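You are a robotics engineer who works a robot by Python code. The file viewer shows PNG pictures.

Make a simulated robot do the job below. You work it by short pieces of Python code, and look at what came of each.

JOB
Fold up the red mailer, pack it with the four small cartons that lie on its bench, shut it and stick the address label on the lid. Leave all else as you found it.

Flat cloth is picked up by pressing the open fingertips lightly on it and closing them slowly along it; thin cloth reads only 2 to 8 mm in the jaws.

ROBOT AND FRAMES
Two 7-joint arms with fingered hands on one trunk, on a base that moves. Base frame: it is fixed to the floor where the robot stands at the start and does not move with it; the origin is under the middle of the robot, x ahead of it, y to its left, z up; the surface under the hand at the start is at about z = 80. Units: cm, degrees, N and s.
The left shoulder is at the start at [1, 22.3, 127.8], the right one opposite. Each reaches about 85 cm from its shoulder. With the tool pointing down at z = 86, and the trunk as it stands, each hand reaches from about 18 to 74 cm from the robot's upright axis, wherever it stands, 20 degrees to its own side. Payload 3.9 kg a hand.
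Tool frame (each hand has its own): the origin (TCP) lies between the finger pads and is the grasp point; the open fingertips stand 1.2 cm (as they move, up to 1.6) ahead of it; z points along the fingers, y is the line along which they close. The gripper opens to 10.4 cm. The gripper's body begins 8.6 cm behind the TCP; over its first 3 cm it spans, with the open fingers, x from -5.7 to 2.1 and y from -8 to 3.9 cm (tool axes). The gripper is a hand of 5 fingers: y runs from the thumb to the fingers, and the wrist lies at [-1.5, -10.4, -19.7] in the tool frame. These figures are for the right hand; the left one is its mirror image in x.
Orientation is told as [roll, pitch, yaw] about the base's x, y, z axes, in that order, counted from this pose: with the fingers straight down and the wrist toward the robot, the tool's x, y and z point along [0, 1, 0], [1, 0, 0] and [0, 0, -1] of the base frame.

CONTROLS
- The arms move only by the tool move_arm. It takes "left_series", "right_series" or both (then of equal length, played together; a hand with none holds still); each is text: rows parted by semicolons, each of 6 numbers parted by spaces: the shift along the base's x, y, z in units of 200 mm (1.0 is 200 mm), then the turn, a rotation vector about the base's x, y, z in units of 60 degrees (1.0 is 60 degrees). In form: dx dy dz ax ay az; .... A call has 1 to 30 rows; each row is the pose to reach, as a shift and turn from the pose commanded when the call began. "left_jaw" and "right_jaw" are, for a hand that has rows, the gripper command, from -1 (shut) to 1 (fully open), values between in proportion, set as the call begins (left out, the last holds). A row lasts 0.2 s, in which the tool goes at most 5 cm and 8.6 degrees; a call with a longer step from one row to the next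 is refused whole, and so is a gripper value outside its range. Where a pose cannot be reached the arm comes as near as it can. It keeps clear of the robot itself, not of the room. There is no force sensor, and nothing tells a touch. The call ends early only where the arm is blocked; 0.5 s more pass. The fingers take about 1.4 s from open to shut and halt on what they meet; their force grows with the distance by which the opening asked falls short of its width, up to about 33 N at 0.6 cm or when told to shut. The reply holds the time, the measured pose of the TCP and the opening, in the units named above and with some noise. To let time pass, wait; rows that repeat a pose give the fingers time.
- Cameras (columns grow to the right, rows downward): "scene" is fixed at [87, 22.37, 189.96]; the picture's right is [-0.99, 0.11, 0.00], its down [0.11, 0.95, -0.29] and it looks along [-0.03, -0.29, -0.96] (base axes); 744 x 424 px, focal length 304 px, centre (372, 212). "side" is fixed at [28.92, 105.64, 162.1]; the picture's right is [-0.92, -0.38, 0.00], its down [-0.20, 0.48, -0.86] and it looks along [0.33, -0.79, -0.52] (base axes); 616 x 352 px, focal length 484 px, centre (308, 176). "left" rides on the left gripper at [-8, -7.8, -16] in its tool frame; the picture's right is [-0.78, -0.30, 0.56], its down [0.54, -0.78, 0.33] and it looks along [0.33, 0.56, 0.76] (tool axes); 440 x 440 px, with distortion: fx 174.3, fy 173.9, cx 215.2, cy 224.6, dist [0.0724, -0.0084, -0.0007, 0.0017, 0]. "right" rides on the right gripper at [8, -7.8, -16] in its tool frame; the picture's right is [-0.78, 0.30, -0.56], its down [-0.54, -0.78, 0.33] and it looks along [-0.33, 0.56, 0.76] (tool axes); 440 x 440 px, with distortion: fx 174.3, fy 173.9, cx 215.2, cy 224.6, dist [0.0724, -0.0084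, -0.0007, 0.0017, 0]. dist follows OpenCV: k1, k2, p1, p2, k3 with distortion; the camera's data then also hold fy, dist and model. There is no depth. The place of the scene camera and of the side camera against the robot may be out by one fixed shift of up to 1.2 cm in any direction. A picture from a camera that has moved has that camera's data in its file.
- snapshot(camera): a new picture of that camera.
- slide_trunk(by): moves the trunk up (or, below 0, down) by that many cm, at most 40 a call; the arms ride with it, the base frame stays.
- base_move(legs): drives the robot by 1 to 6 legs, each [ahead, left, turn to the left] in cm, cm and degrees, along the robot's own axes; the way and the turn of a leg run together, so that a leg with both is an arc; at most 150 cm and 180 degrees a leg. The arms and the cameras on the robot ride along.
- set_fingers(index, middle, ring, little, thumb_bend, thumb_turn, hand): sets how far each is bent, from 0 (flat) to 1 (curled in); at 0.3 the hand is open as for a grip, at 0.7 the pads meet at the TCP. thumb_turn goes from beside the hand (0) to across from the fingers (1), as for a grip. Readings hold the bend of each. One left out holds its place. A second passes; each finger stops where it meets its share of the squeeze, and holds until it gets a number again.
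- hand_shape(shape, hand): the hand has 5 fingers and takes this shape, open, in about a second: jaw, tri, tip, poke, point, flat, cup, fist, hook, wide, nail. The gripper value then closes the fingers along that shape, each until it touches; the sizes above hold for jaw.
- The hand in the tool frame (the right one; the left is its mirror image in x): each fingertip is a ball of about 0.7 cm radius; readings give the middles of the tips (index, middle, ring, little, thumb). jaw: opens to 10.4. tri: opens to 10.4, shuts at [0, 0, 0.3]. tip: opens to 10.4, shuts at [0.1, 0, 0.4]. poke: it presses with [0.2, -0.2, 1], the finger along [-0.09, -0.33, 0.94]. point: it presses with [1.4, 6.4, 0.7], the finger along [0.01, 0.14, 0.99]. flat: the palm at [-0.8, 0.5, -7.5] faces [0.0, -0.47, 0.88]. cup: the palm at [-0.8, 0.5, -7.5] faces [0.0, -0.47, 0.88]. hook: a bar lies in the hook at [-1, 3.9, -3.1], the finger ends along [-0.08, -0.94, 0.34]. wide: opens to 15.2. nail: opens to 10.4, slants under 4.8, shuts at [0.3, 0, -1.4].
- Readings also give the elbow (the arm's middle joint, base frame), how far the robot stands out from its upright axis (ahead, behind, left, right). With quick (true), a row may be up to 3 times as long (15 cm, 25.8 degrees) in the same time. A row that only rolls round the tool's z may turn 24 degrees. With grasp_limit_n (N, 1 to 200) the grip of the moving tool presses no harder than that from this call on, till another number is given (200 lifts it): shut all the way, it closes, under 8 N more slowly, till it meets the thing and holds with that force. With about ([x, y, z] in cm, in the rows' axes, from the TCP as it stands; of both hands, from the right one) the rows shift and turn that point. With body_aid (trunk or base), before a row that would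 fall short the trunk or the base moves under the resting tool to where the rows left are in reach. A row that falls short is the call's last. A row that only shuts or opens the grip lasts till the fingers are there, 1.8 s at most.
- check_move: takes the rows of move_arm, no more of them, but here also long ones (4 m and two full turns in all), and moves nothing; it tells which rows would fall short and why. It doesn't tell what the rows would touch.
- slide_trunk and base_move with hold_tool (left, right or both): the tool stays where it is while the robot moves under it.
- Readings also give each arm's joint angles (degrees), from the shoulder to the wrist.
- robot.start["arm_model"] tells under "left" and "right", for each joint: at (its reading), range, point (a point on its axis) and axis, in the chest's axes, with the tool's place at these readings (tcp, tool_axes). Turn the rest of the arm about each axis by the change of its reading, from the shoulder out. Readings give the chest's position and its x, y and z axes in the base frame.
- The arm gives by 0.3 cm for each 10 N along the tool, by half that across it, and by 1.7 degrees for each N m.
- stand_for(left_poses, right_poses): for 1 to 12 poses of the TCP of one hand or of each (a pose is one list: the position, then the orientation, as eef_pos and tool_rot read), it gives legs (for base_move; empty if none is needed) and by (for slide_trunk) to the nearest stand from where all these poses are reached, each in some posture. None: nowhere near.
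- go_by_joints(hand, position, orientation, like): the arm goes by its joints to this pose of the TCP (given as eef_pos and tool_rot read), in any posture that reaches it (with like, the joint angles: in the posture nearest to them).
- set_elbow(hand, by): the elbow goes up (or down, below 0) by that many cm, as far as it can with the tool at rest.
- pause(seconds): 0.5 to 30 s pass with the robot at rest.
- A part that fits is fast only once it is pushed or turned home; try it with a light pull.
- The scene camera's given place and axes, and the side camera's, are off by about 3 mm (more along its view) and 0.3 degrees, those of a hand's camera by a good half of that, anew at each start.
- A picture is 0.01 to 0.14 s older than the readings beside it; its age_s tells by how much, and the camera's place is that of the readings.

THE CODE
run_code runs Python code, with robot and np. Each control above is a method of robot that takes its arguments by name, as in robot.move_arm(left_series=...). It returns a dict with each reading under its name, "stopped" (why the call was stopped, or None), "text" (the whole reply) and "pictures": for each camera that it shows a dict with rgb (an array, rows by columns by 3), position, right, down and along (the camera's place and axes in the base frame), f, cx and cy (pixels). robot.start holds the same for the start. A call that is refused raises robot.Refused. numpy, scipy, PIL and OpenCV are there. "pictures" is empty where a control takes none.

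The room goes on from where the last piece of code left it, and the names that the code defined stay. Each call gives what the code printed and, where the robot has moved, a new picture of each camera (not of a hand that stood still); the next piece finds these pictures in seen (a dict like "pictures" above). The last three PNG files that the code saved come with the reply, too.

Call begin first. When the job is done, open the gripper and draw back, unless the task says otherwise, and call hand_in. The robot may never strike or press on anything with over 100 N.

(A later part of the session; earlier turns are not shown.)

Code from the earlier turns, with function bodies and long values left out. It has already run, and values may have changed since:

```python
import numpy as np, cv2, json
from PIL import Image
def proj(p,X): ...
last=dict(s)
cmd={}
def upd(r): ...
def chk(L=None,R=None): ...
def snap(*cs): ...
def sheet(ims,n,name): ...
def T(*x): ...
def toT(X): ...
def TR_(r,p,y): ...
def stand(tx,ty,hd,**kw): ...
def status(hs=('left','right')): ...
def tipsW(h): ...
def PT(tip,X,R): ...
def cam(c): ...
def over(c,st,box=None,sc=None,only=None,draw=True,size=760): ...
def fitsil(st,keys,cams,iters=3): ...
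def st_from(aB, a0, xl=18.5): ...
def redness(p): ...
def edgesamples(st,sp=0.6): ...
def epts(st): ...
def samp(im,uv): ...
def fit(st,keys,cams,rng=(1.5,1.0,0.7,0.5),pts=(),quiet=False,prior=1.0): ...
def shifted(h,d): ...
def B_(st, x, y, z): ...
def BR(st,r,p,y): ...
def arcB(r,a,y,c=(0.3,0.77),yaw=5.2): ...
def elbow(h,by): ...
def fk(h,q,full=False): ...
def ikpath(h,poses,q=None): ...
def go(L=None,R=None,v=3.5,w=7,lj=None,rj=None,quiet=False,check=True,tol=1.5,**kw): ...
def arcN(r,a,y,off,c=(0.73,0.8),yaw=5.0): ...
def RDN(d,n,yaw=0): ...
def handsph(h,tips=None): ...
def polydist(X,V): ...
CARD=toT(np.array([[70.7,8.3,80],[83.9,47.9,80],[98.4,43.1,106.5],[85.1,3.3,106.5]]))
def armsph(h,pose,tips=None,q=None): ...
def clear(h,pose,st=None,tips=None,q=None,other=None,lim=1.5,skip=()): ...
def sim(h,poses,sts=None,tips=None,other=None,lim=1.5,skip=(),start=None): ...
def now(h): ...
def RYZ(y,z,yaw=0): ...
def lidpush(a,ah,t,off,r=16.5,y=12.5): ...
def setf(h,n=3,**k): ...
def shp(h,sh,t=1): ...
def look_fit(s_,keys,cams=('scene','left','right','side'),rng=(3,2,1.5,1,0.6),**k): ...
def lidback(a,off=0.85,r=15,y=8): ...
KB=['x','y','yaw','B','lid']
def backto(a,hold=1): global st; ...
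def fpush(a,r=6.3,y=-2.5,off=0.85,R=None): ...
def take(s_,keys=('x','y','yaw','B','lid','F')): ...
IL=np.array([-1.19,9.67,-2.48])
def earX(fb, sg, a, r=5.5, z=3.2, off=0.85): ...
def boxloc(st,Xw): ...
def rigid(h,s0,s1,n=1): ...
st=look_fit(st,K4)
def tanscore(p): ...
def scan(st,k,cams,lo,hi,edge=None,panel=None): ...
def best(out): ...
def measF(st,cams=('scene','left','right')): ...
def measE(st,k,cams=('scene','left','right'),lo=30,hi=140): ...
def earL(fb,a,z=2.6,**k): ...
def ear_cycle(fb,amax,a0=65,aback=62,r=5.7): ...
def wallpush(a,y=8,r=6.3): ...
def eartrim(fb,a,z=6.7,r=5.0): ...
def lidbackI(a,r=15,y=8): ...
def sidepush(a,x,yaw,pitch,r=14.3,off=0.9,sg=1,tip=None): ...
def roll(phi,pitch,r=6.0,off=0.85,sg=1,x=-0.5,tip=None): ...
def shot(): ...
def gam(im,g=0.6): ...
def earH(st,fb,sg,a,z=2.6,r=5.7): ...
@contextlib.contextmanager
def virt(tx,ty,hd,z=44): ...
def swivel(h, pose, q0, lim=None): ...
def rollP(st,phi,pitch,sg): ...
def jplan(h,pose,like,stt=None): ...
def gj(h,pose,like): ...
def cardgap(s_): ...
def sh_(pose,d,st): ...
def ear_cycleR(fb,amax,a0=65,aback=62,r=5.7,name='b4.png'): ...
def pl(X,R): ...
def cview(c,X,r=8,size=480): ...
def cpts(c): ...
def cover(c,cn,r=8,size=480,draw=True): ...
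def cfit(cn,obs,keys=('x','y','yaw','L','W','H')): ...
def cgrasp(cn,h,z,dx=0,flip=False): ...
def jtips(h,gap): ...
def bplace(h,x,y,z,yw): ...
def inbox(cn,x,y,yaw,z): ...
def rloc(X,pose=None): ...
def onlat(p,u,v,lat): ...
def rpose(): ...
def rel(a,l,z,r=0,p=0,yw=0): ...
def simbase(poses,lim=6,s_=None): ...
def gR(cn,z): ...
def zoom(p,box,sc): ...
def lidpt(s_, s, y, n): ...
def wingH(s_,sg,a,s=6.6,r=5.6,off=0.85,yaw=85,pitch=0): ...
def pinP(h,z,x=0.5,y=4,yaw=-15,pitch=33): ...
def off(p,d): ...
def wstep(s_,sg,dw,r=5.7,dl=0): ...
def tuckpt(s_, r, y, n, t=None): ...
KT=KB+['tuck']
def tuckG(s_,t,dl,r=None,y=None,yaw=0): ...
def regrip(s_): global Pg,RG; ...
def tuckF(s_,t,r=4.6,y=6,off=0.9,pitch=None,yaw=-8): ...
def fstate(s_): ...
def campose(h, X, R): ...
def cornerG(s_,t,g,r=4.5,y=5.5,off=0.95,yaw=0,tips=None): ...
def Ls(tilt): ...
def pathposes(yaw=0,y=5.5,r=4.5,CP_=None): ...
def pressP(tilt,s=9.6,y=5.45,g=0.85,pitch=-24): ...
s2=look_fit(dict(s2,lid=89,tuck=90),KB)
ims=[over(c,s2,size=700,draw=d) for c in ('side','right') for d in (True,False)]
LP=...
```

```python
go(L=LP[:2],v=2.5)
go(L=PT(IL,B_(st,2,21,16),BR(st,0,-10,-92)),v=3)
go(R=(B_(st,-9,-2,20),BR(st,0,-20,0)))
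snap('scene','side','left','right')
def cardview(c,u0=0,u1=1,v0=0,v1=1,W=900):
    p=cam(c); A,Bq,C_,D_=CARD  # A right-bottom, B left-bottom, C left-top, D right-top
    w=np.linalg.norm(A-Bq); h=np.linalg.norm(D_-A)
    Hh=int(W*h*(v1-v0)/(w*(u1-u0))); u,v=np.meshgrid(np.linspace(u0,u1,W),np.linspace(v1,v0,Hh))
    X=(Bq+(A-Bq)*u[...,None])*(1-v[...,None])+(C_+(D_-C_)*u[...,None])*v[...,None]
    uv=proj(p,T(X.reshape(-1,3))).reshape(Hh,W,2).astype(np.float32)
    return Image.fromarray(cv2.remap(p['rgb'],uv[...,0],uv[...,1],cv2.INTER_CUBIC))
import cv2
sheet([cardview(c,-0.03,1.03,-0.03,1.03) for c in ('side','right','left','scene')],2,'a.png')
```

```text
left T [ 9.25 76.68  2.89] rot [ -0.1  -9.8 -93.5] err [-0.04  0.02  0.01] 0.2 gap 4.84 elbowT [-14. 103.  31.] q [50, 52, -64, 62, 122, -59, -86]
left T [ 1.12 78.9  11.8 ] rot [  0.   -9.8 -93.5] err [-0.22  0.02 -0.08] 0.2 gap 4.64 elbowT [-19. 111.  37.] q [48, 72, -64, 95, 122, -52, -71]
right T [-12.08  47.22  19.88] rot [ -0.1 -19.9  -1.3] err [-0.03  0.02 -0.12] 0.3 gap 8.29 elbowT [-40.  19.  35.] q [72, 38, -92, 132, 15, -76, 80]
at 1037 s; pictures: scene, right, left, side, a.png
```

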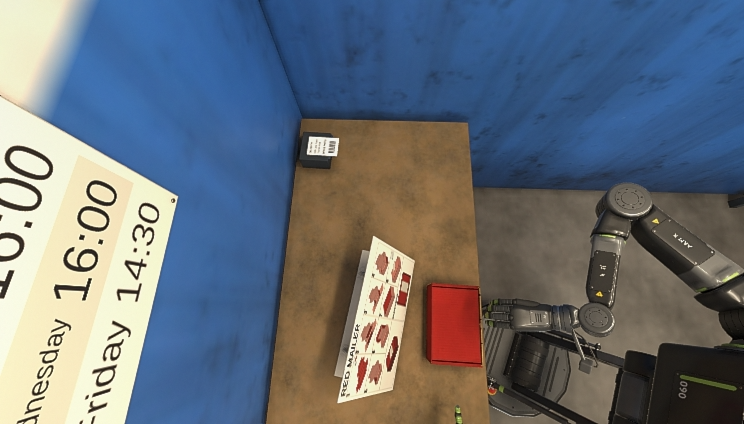

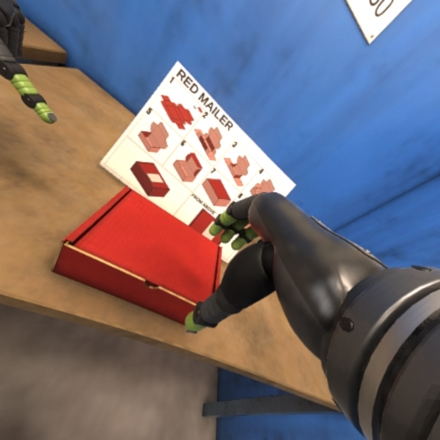

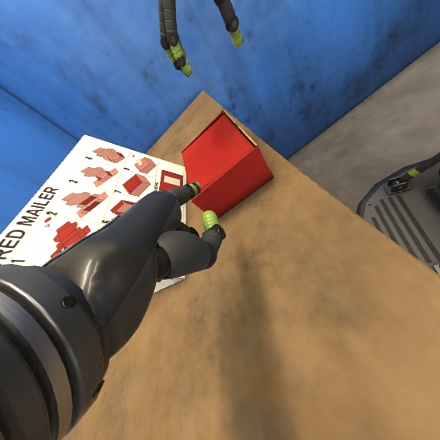

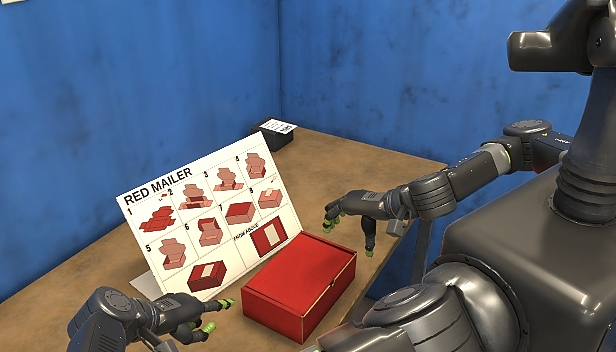

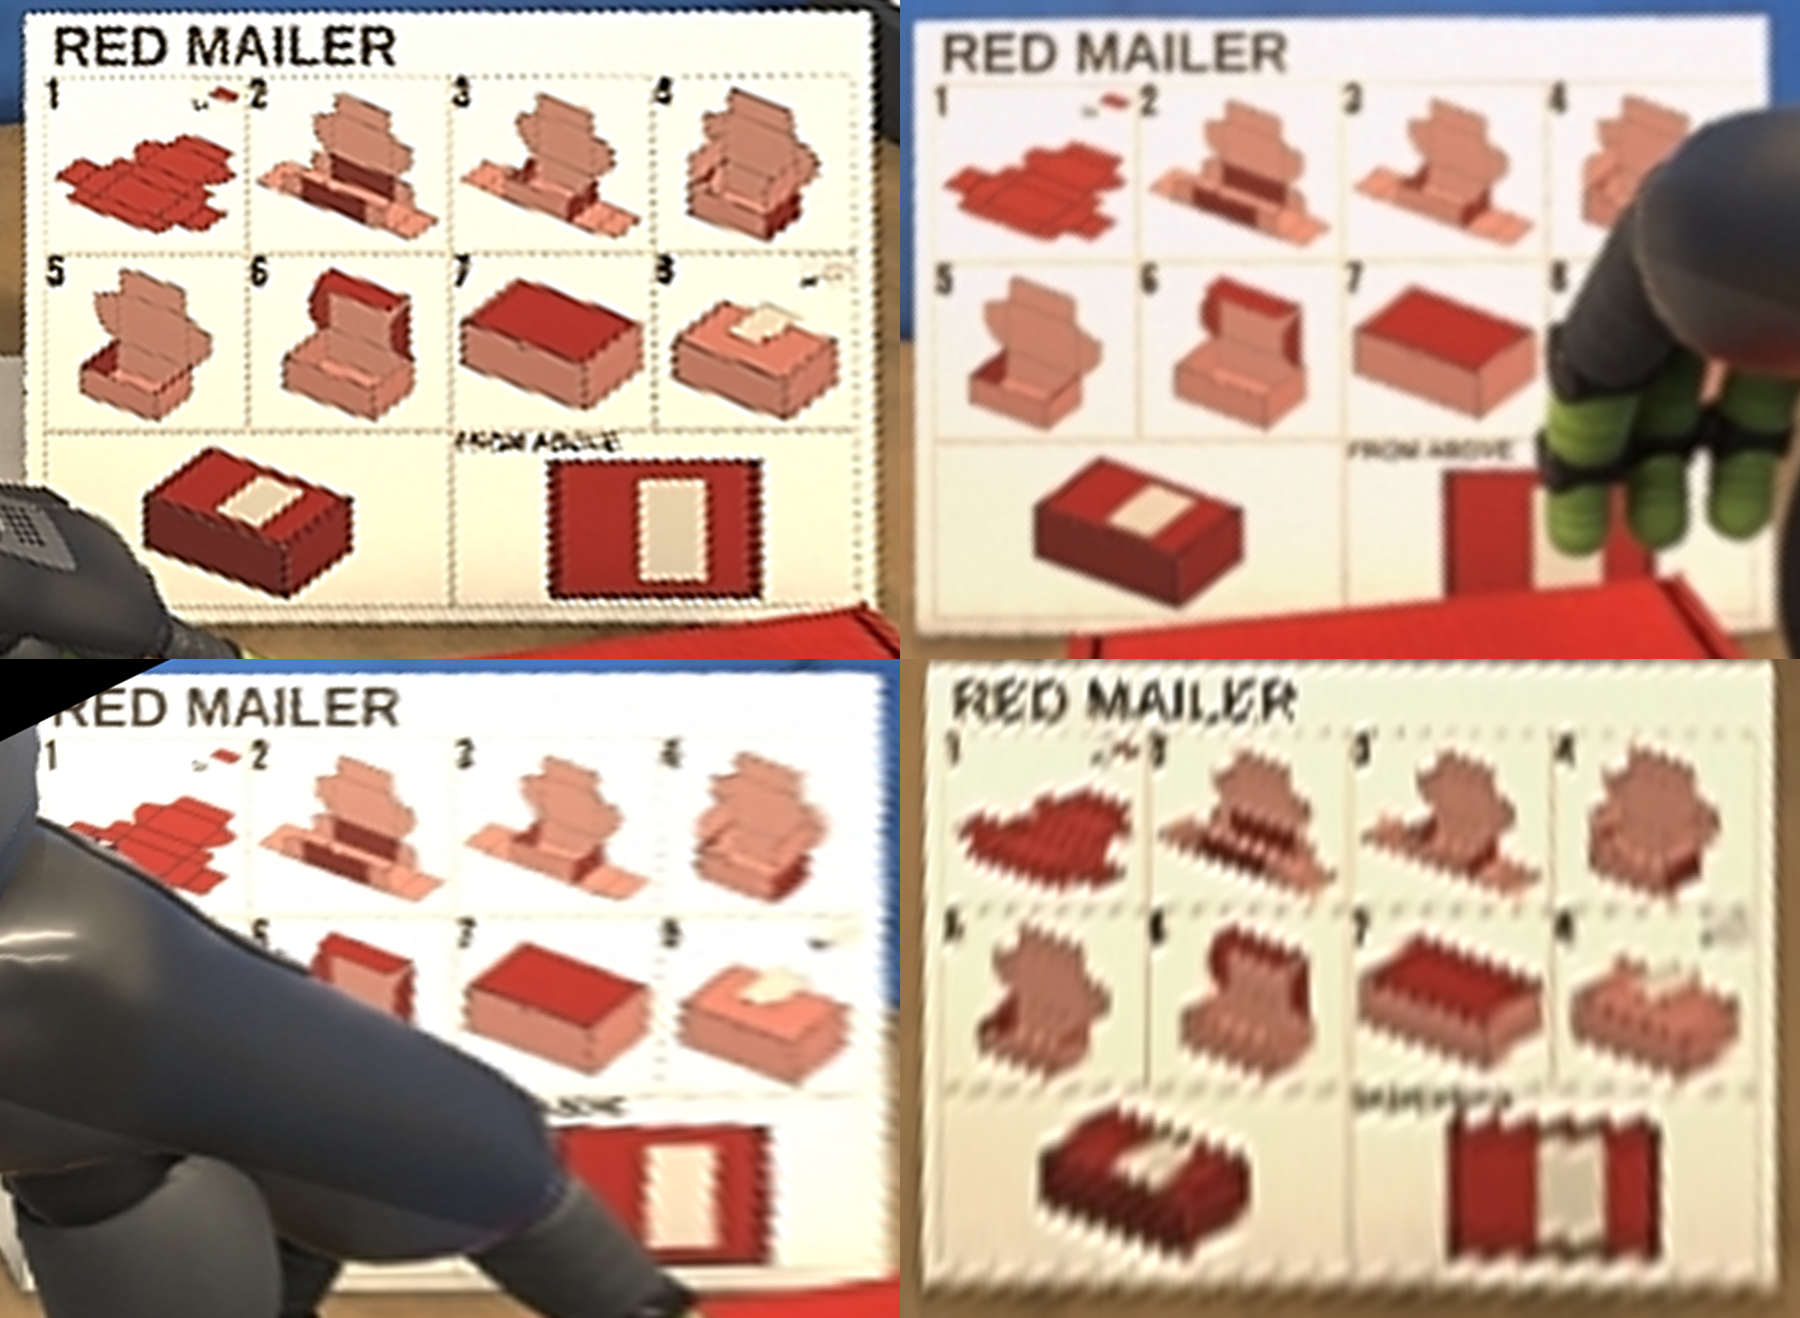

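```python
LG=(T(39.0,-12.7,7.4),TR_(0,-62,-2.5)); LP0=(T(28,-12.2,12),TR_(0,-62,-2.5))
for S in [(-36,18,70,40),(-36,18,70,44),(-36,22,55,42),(-38,20,45,42),(-38,18,35,42),(-38,24,30,42),(-38,26,20,42),(-38,22,10,42)]:
    with virt(*S):
        for nm,ps in (('grip',LG),('pre',LP0)):
            best=[]
            for q0 in ([60,22,-100,100,-8,-60,89],[30,40,-20,70,20,-40,20],[20,50,0,70,0,-30,0]):
                best+=swivel('right',ps,q0)
            if not best: print(S,nm,'none'); continue
            E=np.array([b[1] for b in best]); 
            ok=[b for b in best if b[1][2]>16]
            o=sorted(ok,key=lambda b:b[1][1])
            print(S,nm,'elbow y %.0f..%.0f'%(E[:,1].min(),E[:,1].max()),'| ',o[0][0].round(),o[0][1].round(),'| mid',o[len(o)//2][0].round(),o[len(o)//2][1].round())
```

```text
(-36, 18, 70, 40) grip elbow y -18..14 |  [-64.  30.  41.  78.  93.  49. -19.] [ -7. -18.  26.] | mid [-51.  19.  56.  78.  71.  32. -15.] [-11. -15.  20.]
(-36, 18, 70, 40) pre elbow y -17..-12 |  [ -62.    2.   56.  104. -101.  -32.  156.] [-22. -17.  24.] | mid [ -56.   -2.   63.  104. -112.  -24.  161.] [-23. -14.  21.]
(-36, 18, 70, 44) grip none
(-36, 18, 70, 44) pre elbow y -17..-13 |  [ -64.    7.   48.   97. -101.  -43.  159.] [-19. -17.  28.] | mid [ -57.    2.   55.   97. -112.  -34.  163.] [-22. -15.  25.]
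(-36, 22, 55, 42) grip elbow y -17..13 |  [-54.  51.  20.  71. 100.  55. -16.] [ -5. -17.  29.] | mid [-34.  29.  48.  71.  52.  27.  -6.] [-12. -12.  18.]
(-36, 22, 55, 42) pre elbow y -19..17 |  [-63.  25.  41.  99.  87.  42. -28.] [-20. -19.  27.] | mid [-45.  10.  58.  99.  53.  19. -11.] [-24. -12.  18.]
(-38, 20, 45, 42) grip elbow y -20..10 |  [-28.  62.  -4.  67. 106.  54. -22.] [ -5. -20.  27.] | mid [-22.  41.  26.  67.  70.  30. -21.] [-11. -16.  19.]
(-38, 20, 45, 42) pre elbow y -25..16 |  [-63.  54.  22.  99. -71. -61. 145.] [-14. -25.  32.] | mid [  5.  93. -82.  99. -43. -95. 167.] [  2. -18.  42.]
(-38, 18, 35, 42) grip elbow y -21..8 |  [  5.  63. -36.  64. 109.  53. -27.] [ -6. -21.  26.] | mid [  47.   69. -106.   64.  -47.  -69.  164.] [  0. -19.  32.]
(-38, 18, 35, 42) pre elbow y -28..15 |  [-39.  66.   0.  98. -66. -62. 138.] [-13. -28.  30.] | mid [ 22.  85. -81.  98. -50. -82. 151.] [ -4. -25.  38.]
(-38, 24, 30, 42) grip elbow y -16..7 |  [ 16.  62. -47.  54. 101.  49. -15.] [ -7. -16.  26.] | mid [ 4. 43.  4. 54. 54. 28. -8.] [-12. -13.  19.]
(-38, 24, 30, 42) pre elbow y -24..15 |  [-34.  70.  -5.  91. -69. -58. 147.] [-15. -24.  31.] | mid [ 29.  85. -87.  91. -55. -75. 158.] [ -8. -22.  38.]
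(-38, 26, 20, 42) grip elbow y -13..4 |  [ 40.  51. -71.  39.  96.  46.  -6.] [ -8. -13.  26.] | mid [25. 32. 11. 39.  4. 27. 20.] [-11.  -7.  18.]
(-38, 26, 20, 42) pre elbow y -22..14 |  [  9.  72. -46.  84. 111.  54. -30.] [-16. -22.  31.] | mid [  71.   73. -127.   84.  -53.  -71.  160.] [-10. -20.  37.]
(-38, 22, 10, 42) grip elbow y -12..-2 |  [ 52.  33. -83.  27.  95.  44.  -5.] [ -8. -12.  25.] | mid [40. 21.  2. 27. -1. 30. 15.] [-10.  -8.  20.]
(-38, 22, 10, 42) pre elbow y -25..11 |  [ 41.  60. -76.  80. 115.  53. -37.] [-17. -25.  29.] | mid [ 14.  48. -28.  80.  98.  32. -46.] [-22. -22.  20.]
at 1037 s; pictures: none, as the robot has not moved
```

```python
simbase([(-66,60,-23)],lim=8)
```

```text
-55 64 -23 []
-60 62 -23 ['l box:idxT 7.8']
-66 60 -23 []
at 1037 s; pictures: none, as the robot has not moved
```

```python
stand(-66,60,-23)
status()
Lt=rel(38,30,26,0,-20,-20); Rt=rel(42,-25,24,0,-25,0)
sim('left',[shifted('left',[0,0,10]),Lt],st,other=now('right'),lim=5)
sim('right',[Rt],st,other=now('left'),lim=5)
chk(L=[shifted('left',[0,0,10]),Lt]); chk(R=Rt)
```

```text
stop None robot at T [-65.72  60.45] -22.8 out [47.7, 33.4, 59.8, 47.3]
left T [-15.23  72.66  11.8 ] rot [ -0.1  -9.9 -93.5] err [0. 0. 0.] 0.0 gap 4.86 elbowT [-36. 105.  37.] q [48, 73, -63, 95, 122, -52, -70]
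right T [-28.57  41.11  19.65] rot [ -0.  -20.1  -1.5] err [0. 0. 0.] 0.0 gap 8.29 elbowT [-57.  12.  36.] q [72, 38, -92, 132, 15, -76, 80]
0 q [58, 76, -59, 100, 121, -62, -59] e0.00 el [-36. 106.  39.] 
1 q [55, 99, -64, 138, 50, -30, 45] e0.00 el [-45. 112.  46.] 
0 q [73, 76, -88, 142, 14, -67, 84] e0.00 el [-76.   7.  41.] 
every row is in reach
left fingertips at the last pose, as now bent (base frame): [[53.5, 49.8, 111.2], [48.4, 59.3, 111.2], [49.3, 60.5, 111.7], [50.2, 61.5, 111.8], [49.2, 54.0, 109.6]]
every row is in reach
right fingertips at the last pose, as now bent (base frame): [[28.0, 6.1, 105.3], [27.1, 4.6, 105.3], [25.9, 3.5, 105.4], [24.6, 2.4, 106.6], [19.7, 9.8, 101.6]]
at 1039 s; pictures: scene, right, left, side
```

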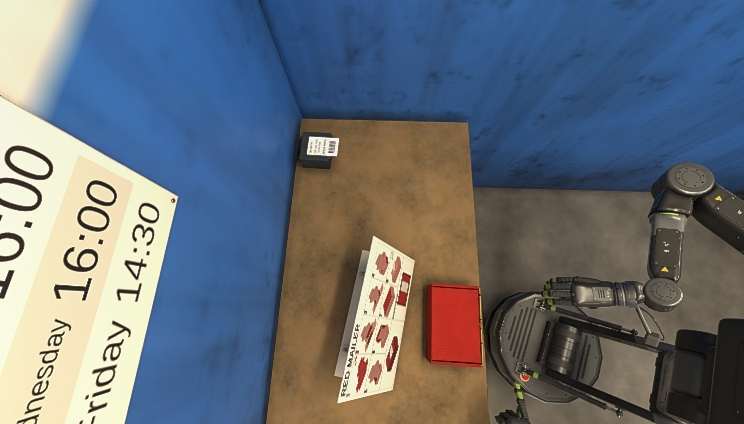

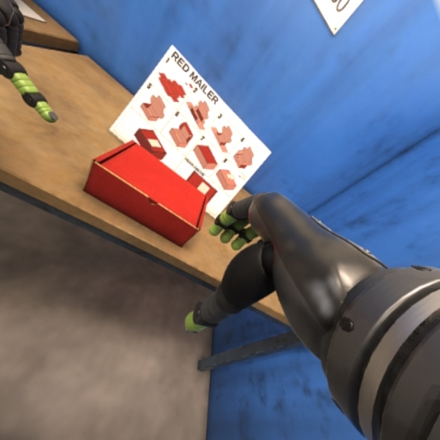

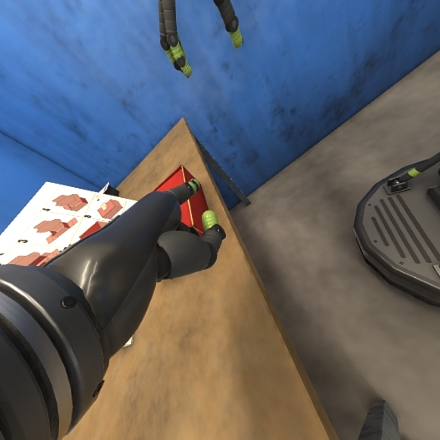

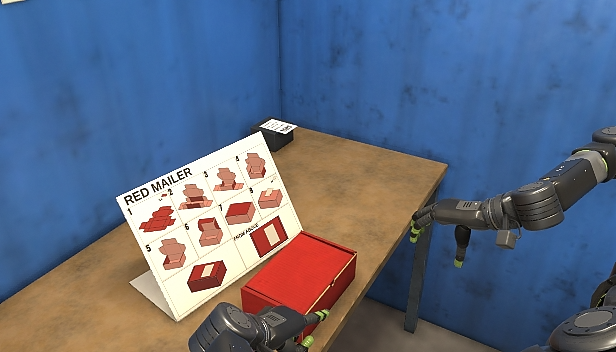

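```python
Lt=rel(44,28,24,0,-20,-20)
go(L=[shifted('left',[0,0,10]),Lt],v=4.5,w=8)
elbow('left',-20)
Rt=rel(54,-36,20,0,-62,-25)
qb=jplan('right',Rt,[10,45,-10,80,60,30,-10],st)
print(last['stands out'])
```

```text
left T [-14.49  69.25  23.97] rot [  0.  -19.9 -43.1] err [-0.18  0.04 -0.03] 0.3 gap 4.7 elbowT [-39. 108.  41.] q [51, 84, -59, 129, 47, -36, 43]
elbow None []
left T [-14.48  69.21  23.97] rot [ -0.  -20.  -42.8] err [-0.17 -0.01 -0.03] 0.0 gap 4.85 elbowT [-42. 100.  22.] q [8, 46, 6, 129, 51, -71, 8]
target q [  7. -13.  22. 108. -10. -10.  -5.] e 0.001
[-29.  41.  20.] 
[-24.  49.  28.] 
[-20.  50.  37.] 
[-17.  44.  43.] 
[-16.  31.  43.] 
[-19.  17.  35.] 
[-30.   6.  20.] 
[52.0, 33.4, 53.7, 47.3]
at 1044 s; pictures: scene, left, side
```

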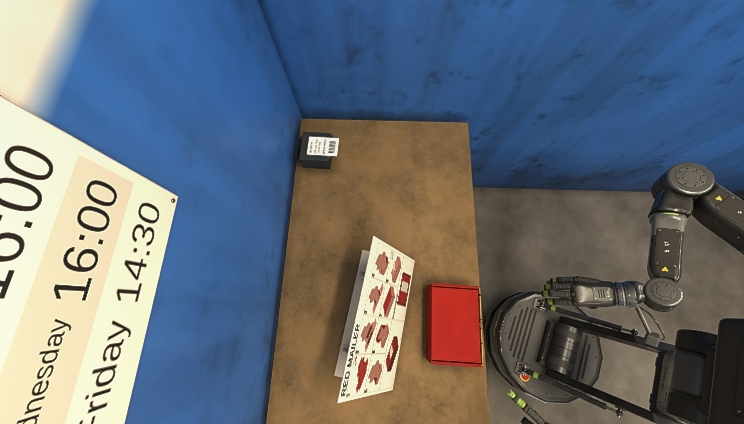

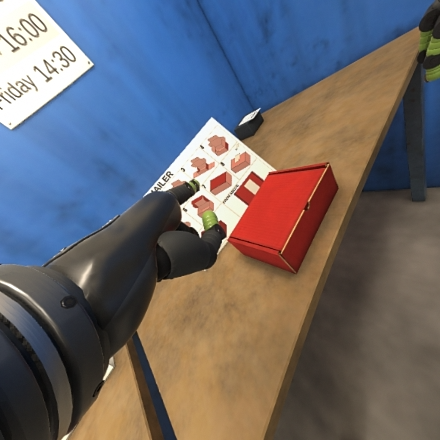

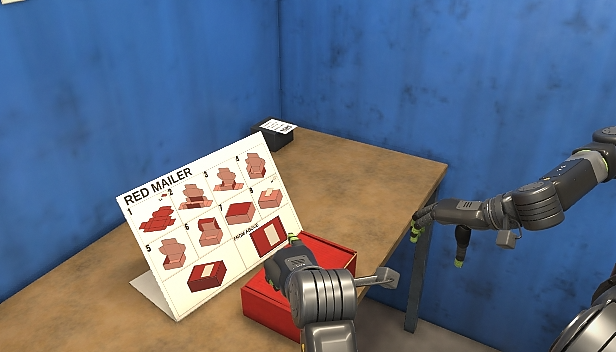

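```python
simbase([(-66,34,-23),(-66,34,30)],lim=8)
```

```text
-66 52 -23 []
-66 43 -23 []
-66 34 -23 []
-66 34 -6 []
-66 34 12 []
-66 34 30 []
at 1044 s; pictures: none, as the robot has not moved
```

```python
stand(-66,36,30)
status()
Rt=(T(-1,2,22),TR_(0,-62,-2.5))
qb=jplan('right',Rt,[4,43,4,70,54,28,-8],st)
print(toT(fk('right',qb,True)[2]).round(0))
```

```text
stop None robot at T [-65.76  35.92] 30.1 out [51.9, 33.4, 53.8, 47.3]
left T [-41.9   82.08  24.1 ] rot [  0.  -20.    9.9] err [0. 0. 0.] 0.0 gap 4.72 elbowT [-83.  79.  22.] q [8, 46, 6, 129, 51, -71, 8]
right T [-28.31  53.78  19.85] rot [ -0.  -20.   51.1] err [0. 0. 0.] 0.0 gap 8.29 elbowT [-22.  14.  36.] q [72, 38, -92, 132, 15, -76, 80]
target q [ -2.  10.  52. 107.  59. -22. -46.] e 0.000
[-28.  54.  20.] 
[-29.  59.  26.] 
[-25.  61.  34.] 
[-16.  57.  38.] 
[-6. 45. 38.] 
[ 2. 26. 31.] 
[-1.  2. 22.] 
[[-57.  23.  44.]
 [-54.  17.  44.]
 [-53.  16.  34.]
 [-50.  11.  12.]
 [-41.   8.  14.]
 [-23.   1.  22.]
 [-18.   1.  23.]]
at 1049 s; pictures: scene, right, left, side
```

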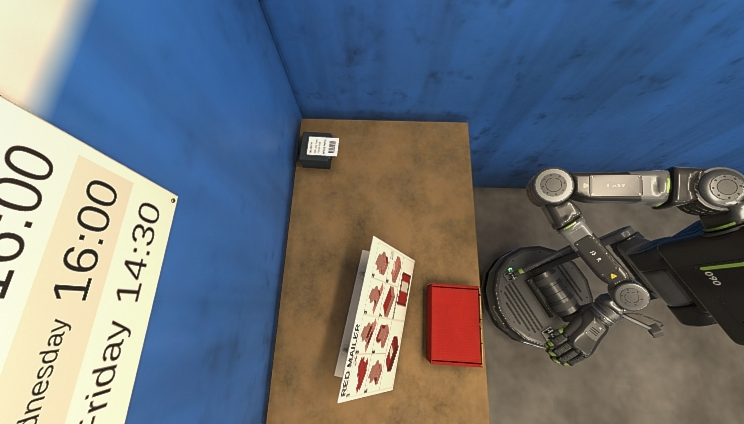

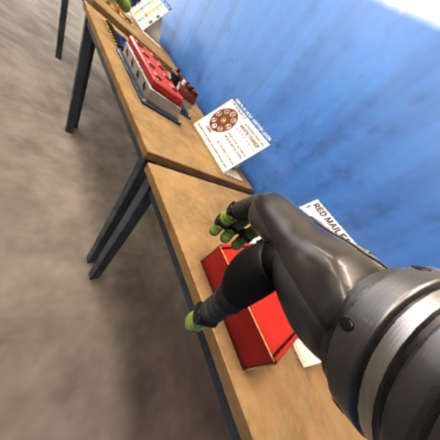

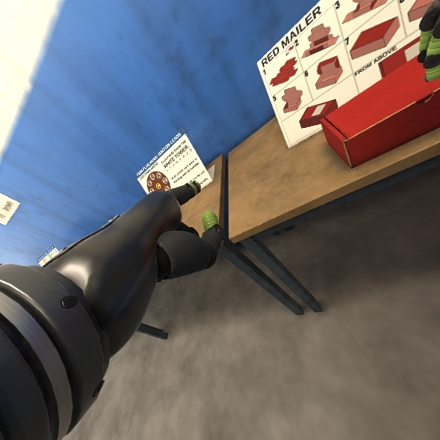

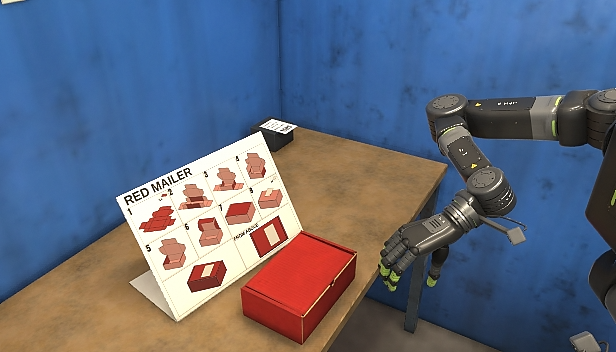

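```python
go(R=(T(-10,10,22),TR_(0,-22,5)),v=4.5,w=8)
elbow('right',-18)
Rt=(T(6,-4,15),TR_(0,-62,-2.5))
sw=swivel('right',Rt,[4,43,4,70,54,28,-8])
for s_ in sw[::4]: print(s_[0].round(),s_[1].round())
```

```text
11 rows; right hand would fall short: row 4, 5, 6, 7, 8 (row 4: joint 4 at its end (1 is at the shoulder); short by 1.0 cm and 1.0 degrees; another posture of the arm reaches the last pose; with body_aid the robot looks for a place from which the rows are in reach)
right fingertips at the last pose, as now bent (base frame): [[53.3, -7.0, 102.9], [53.2, -8.7, 102.9], [52.8, -10.3, 103.1], [52.1, -11.9, 104.3], [44.1, -7.6, 99.7]]
Traceback (most recent call last):
  File "code214", line 1, in <module>
    go(R=(T(-10,10,22),TR_(0,-22,5)),v=4.5,w=8)
    ~~^^^^^^^^^^^^^^^^^^^^^^^^^^^^^^^^^^^^^^^^^
  File "code28", line 20, in go
    print(N,'rows;',r['text']); raise Halt('not in reach')
                                ^^^^^^^^^^^^^^^^^^^^^^^^^^
Halt: not in reach
at 1049 s; pictures: scene, side
```

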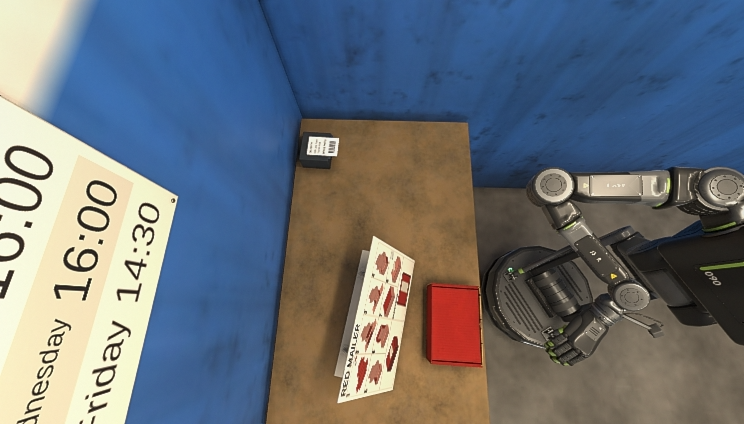

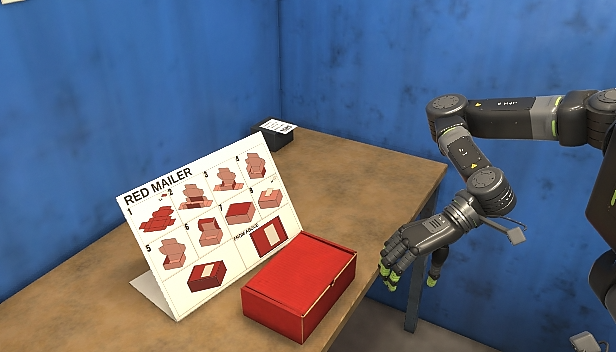

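```python
RP=[(T(-16,42,23),TR_(0,-20,40)),(T(-8,26,23),TR_(0,-20,20)),(T(-4,8,22),TR_(0,-22,5))]
sim('right',RP,st,other=now('left'),lim=6)
go(R=RP,v=4.5,w=8)
elbow('right',-18)
Rt=(T(6,-4,15),TR_(0,-62,-2.5))
sw=swivel('right',Rt,[4,43,4,70,54,28,-8])
for s_ in sw[::4]: print(s_[0].round(),s_[1].round())
```

```text
0 q [77, 65, -88, 131, 25, -60, 74] e0.00 el [-26.   0.  40.] 
1 q [76, 86, -88, 128, 27, -54, 76] e0.00 el [-34.  -9.  43.] 
2 q [74, 104, -91, 118, 24, -38, 78] e0.00 el [-43. -14.  46.] 
right T [-3.85  7.91 22.05] rot [ -0.1 -21.9   5.4] err [ 0.15 -0.09  0.05] 0.4 gap 8.29 elbowT [-43. -14.  46.] q [70, 104, -88, 118, 24, -38, 78]
elbow None []
right T [-3.74  8.1  22.12] rot [ -0.1 -22.    4.9] err [0.26 0.1  0.12] 0.2 gap 8.29 elbowT [-45. -10.  27.] q [155, 125, -143, 118, 34, -58, 33]
[-13.  41.  25.  77.  59.  16. -16.] [-46.  -4.  20.]
[-11.  37.  30.  77.  41.  12.  -3.] [-46.  -2.  18.]
[-9. 34. 33. 77. 22. 10. 11.] [-46.  -1.  17.]
[-7. 32. 35. 77.  4. 10. 27.] [-46.   0.  17.]
[ -5.  30.  38.  77. -14.  10.  42.] [-46.   1.  16.]
[ -3.  28.  40.  77. -32.  11.  57.] [-46.   2.  15.]
[ -1.  26.  44.  77. -51.  14.  71.] [-45.   4.  15.]
[  4.  21.  50.  77. -69.  19.  82.] [-44.   7.  14.]
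[ 12.  16.  60.  77. -85.  29.  87.] [-42.  11.  14.]
[ 22.  12.  72.  77. -99.  40.  87.] [-39.  16.  14.]
[-15.  44.  22.  77.  68.  19. -21.] [-46.  -5.  21.]
[-19.  53.  13.  77.  85.  28. -27.] [-45.  -8.  25.]
[-22.  63.   1.  77.  98.  40. -26.] [-43. -10.  29.]
[-19.  73. -15.  77. 108.  50. -23.] [-40. -11.  33.]
[ -9.  78. -33.  77. 114.  56. -20.] [-38. -10.  36.]
[  5.  81. -52.  77. 118.  60. -18.] [-36. -10.  37.]
[ 20.  82. -70.  77. 120.  62. -16.] [-35.  -9.  38.]
[ 36.  83. -88.  77. 122.  64. -15.] [-35.  -9.  39.]
[  51.   83. -106.   77.  124.   66.  -14.] [-34.  -9.  39.]
[  67.   82. -124.   77.  127.   68.  -12.] [-33.  -8.  40.]
at 1055 s; pictures: scene, right, side
```

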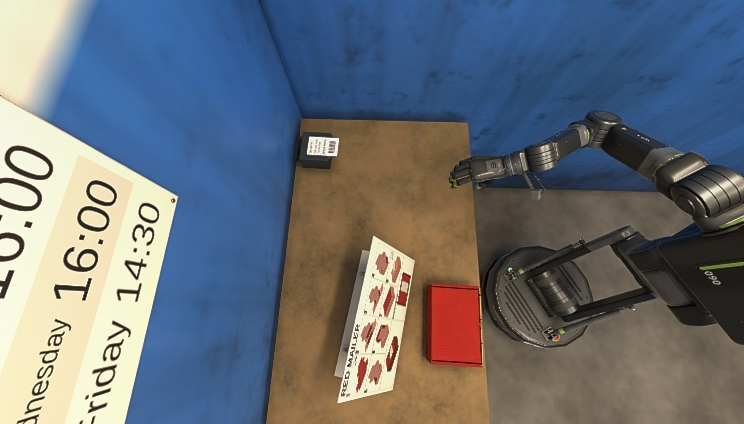

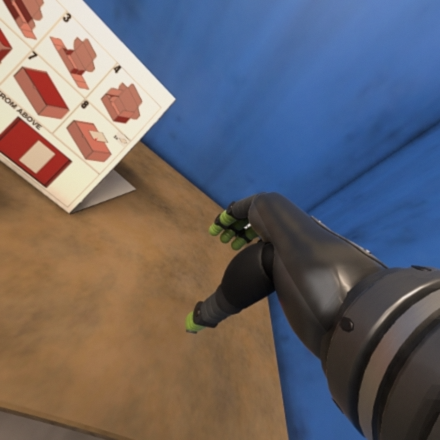

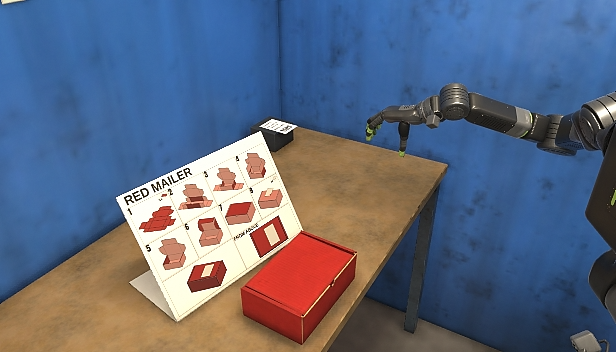

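```python
Rt=(T(6,-4,18),TR_(0,-62,-2.5))
qb=jplan('right',Rt,[-13,41,25,77,59,16,-16],st)
q0=np.array(last['right_joint angles'])
for t in np.linspace(0,1,9):
    q=q0+(qb-q0)*t; P_,R_,pts,_=fk('right',q,True); print(toT(pts[[3,5]]).round(0).tolist(),toT(P_).round(0))
```

```text
target q [-13.  39.  31.  82.  60.   9. -21.] e 0.000
[-4.  8. 22.] 
[ 0.  1. 34.] 
[ 6.  9. 43.] 
[ 8. 23. 46.] 
[ 9. 29. 43.] 
[12. 20. 33.] 
[ 6. -4. 18.] 
[[-46.0, -10.0, 27.0], [-21.0, 5.0, 36.0]] [-4.  8. 22.]
[[-46.0, -13.0, 35.0], [-20.0, 1.0, 42.0]] [-1.  1. 30.]
[[-42.0, -14.0, 41.0], [-17.0, 2.0, 48.0]] [ 3.  3. 39.]
[[-37.0, -11.0, 44.0], [-14.0, 7.0, 51.0]] [ 6. 12. 44.]
[[-32.0, -8.0, 43.0], [-11.0, 12.0, 51.0]] [ 8. 23. 46.]
[[-30.0, -5.0, 37.0], [-9.0, 15.0, 46.0]] [ 9. 28. 44.]
[[-31.0, -3.0, 30.0], [-7.0, 13.0, 39.0]] [11. 27. 39.]
[[-37.0, -2.0, 23.0], [-9.0, 7.0, 28.0]] [12. 16. 30.]
[[-47.0, -4.0, 19.0], [-16.0, -5.0, 18.0]] [ 6. -4. 18.]
at 1055 s; pictures: none, as the robot has not moved
```

```python
Rt=(T(6,-1,19),TR_(0,-62,-2.5))
qb=ikpath('right',[Rt]*8,[-13,41,25,77,59,16,-16])[-1][0]; print(qb.round())
try: gj('right',Rt,qb)
except robot.Refused as e: print('refused',e)
```

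```text
[ -7.  31.  36.  87.  60.   0. -30.]
None
right T [ 6.   -0.99 18.99] rot [  0.5 -61.8  -2.8] err [ 0.    0.01 -0.01] 0.3 gap 8.29 elbowT [-46.   1.  16.] q [-7, 31, 36, 87, 0, 0, 30]
at 1062 s; pictures: scene, right, side
```

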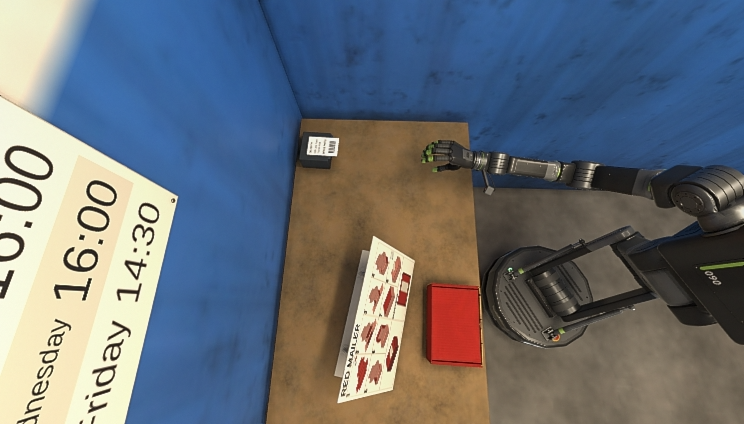

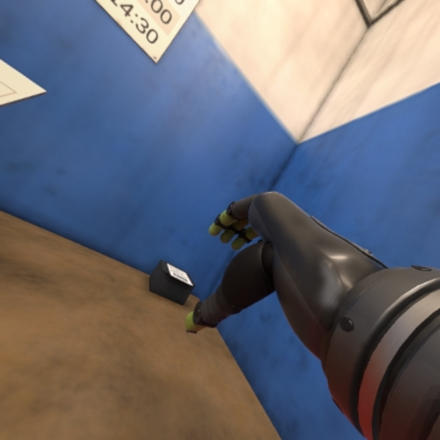

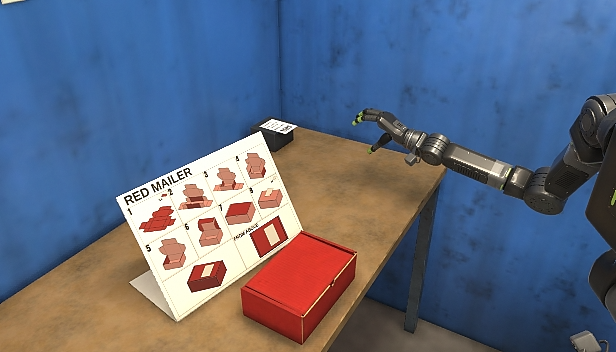

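```python
go(R=(T(6,-1,15),TR_(0,-62,-2.5)),v=2)
shp('right','tri')
for j in (0,-0.4,-0.7,-1):
    go(R=[cmd['right']],rj=j,quiet=True,grasp_limit_n=10); upd(robot.pause(seconds=1)); print(j,last['right_finger_gap'],last['right_bend'],last['right_fingertips'])
snap('side','right','scene')
sheet([zoom(cam('side'),(340,95,460,195),7),zoom(cam('right'),(160,170,320,340),4)],2,'a.png')
simbase([(-47,26,30),(-40,23,30)],lim=8)
```

```text
right T [ 6.05 -1.01 15.  ] rot [  0.3 -61.9  -2.8] err [ 0.05 -0.01  0.  ] 0.2 gap 8.29 elbowT [-46.   2.  15.] q [-5, 28, 35, 80, -1, 7, 28]
right tri [0.3, 0.3, 0.95, 0.96, 0.33, 0.98] [[0.88, 5.79, 0.27], [-0.86, 5.88, 0.34], [-2.54, -0.7, -5.52], [-3.64, -0.78, -6.2], [-0.02, -5.97, 0.25]]
0 5.12 [0.5, 0.5, 0.95, 0.96, 0.5, 1.0] [[0.86, 3.28, 0.37], [-0.9, 3.29, 0.38], [-2.54, -0.7, -5.52], [-3.61, -0.83, -6.27], [0.01, -3.42, 0.33]]
-0.4 3.14 [0.58, 0.58, 0.95, 0.96, 0.58, 1.0] [[0.92, 2.26, 0.36], [-0.9, 2.26, 0.36], [-2.52, -0.57, -5.66], [-3.61, -0.83, -6.27], [0.01, -2.43, 0.41]]
-0.7 1.57 [0.64, 0.63, 0.95, 0.96, 0.64, 1.0] [[0.79, 1.58, 0.32], [-0.93, 1.55, 0.51], [-2.54, -0.77, -5.52], [-3.61, -0.83, -6.27], [0.02, -1.64, 0.34]]
-1 0.0 [0.71, 0.71, 1.0, 1.0, 0.7, 1.0] [[0.84, 0.45, 0.28], [-0.92, 0.3, 0.37], [-2.51, -0.56, -6.44], [-3.74, -0.7, -6.95], [-0.07, -0.31, 0.3]]
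-60 33 30 []
-53 29 30 []
-47 26 30 []
-45 25 30 []
-42 24 30 []
-40 23 30 []
at 1075 s; pictures: scene, right, side, a.png
```

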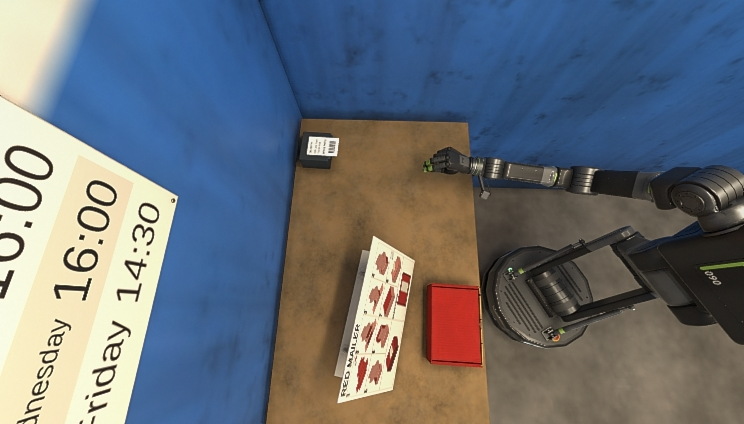

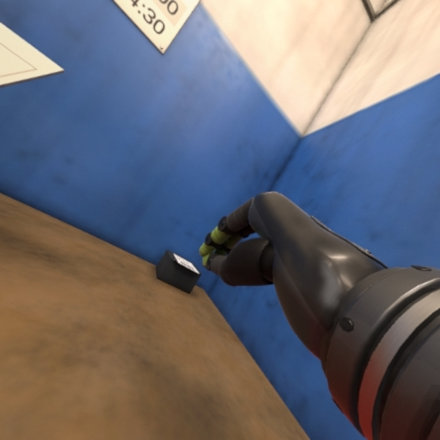

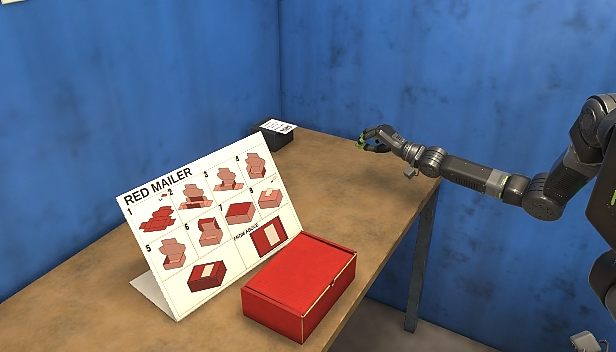

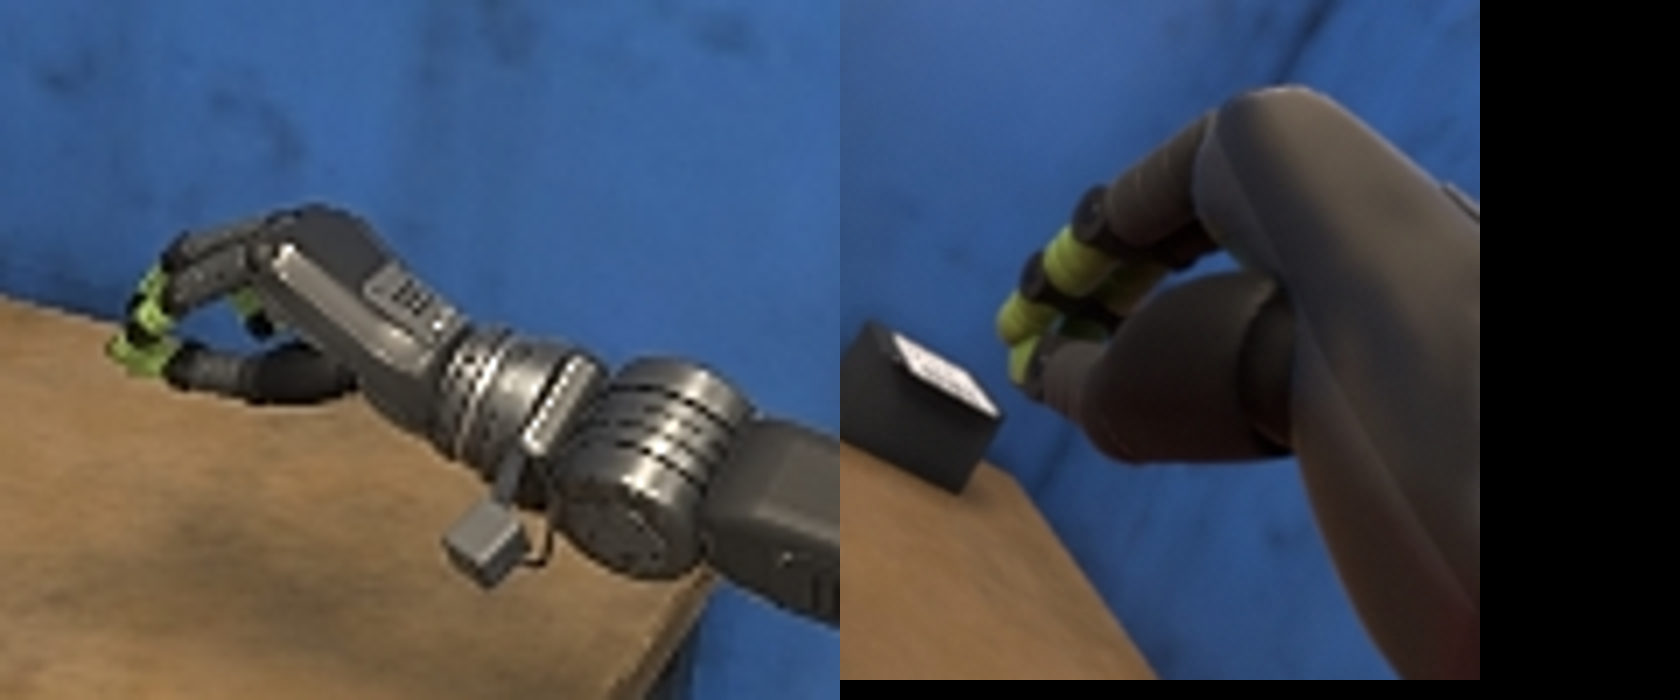

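```python
go(R=[cmd['right']],rj=-0.4,quiet=True)
stand(-48,25,30); status()
snap('right','scene','side'); V1=cam('right')
sheet([zoom(V1,(110,170,270,330),5),zoom(cam('scene'),(290,115,390,185),8)],2,'a.png')
```

```text
stop None robot at T [-47.93  24.72] 29.900000000000002 out [51.9, 33.4, 53.8, 71.2]
left T [-24.34  70.9   24.17] rot [  0.1 -20.    9.9] err [0. 0. 0.] 0.0 gap 4.68 elbowT [-66.  68.  22.] q [8, 46, 6, 129, 51, -71, 8]
right T [ 23.57 -12.2   15.02] rot [  0.3 -61.9  -2.7] err [0. 0. 0.] 0.0 gap 2.92 elbowT [-29.  -9.  16.] q [-5, 28, 35, 80, -1, 7, 28]
at 1078 s; pictures: scene, right, left, side, a.png
```

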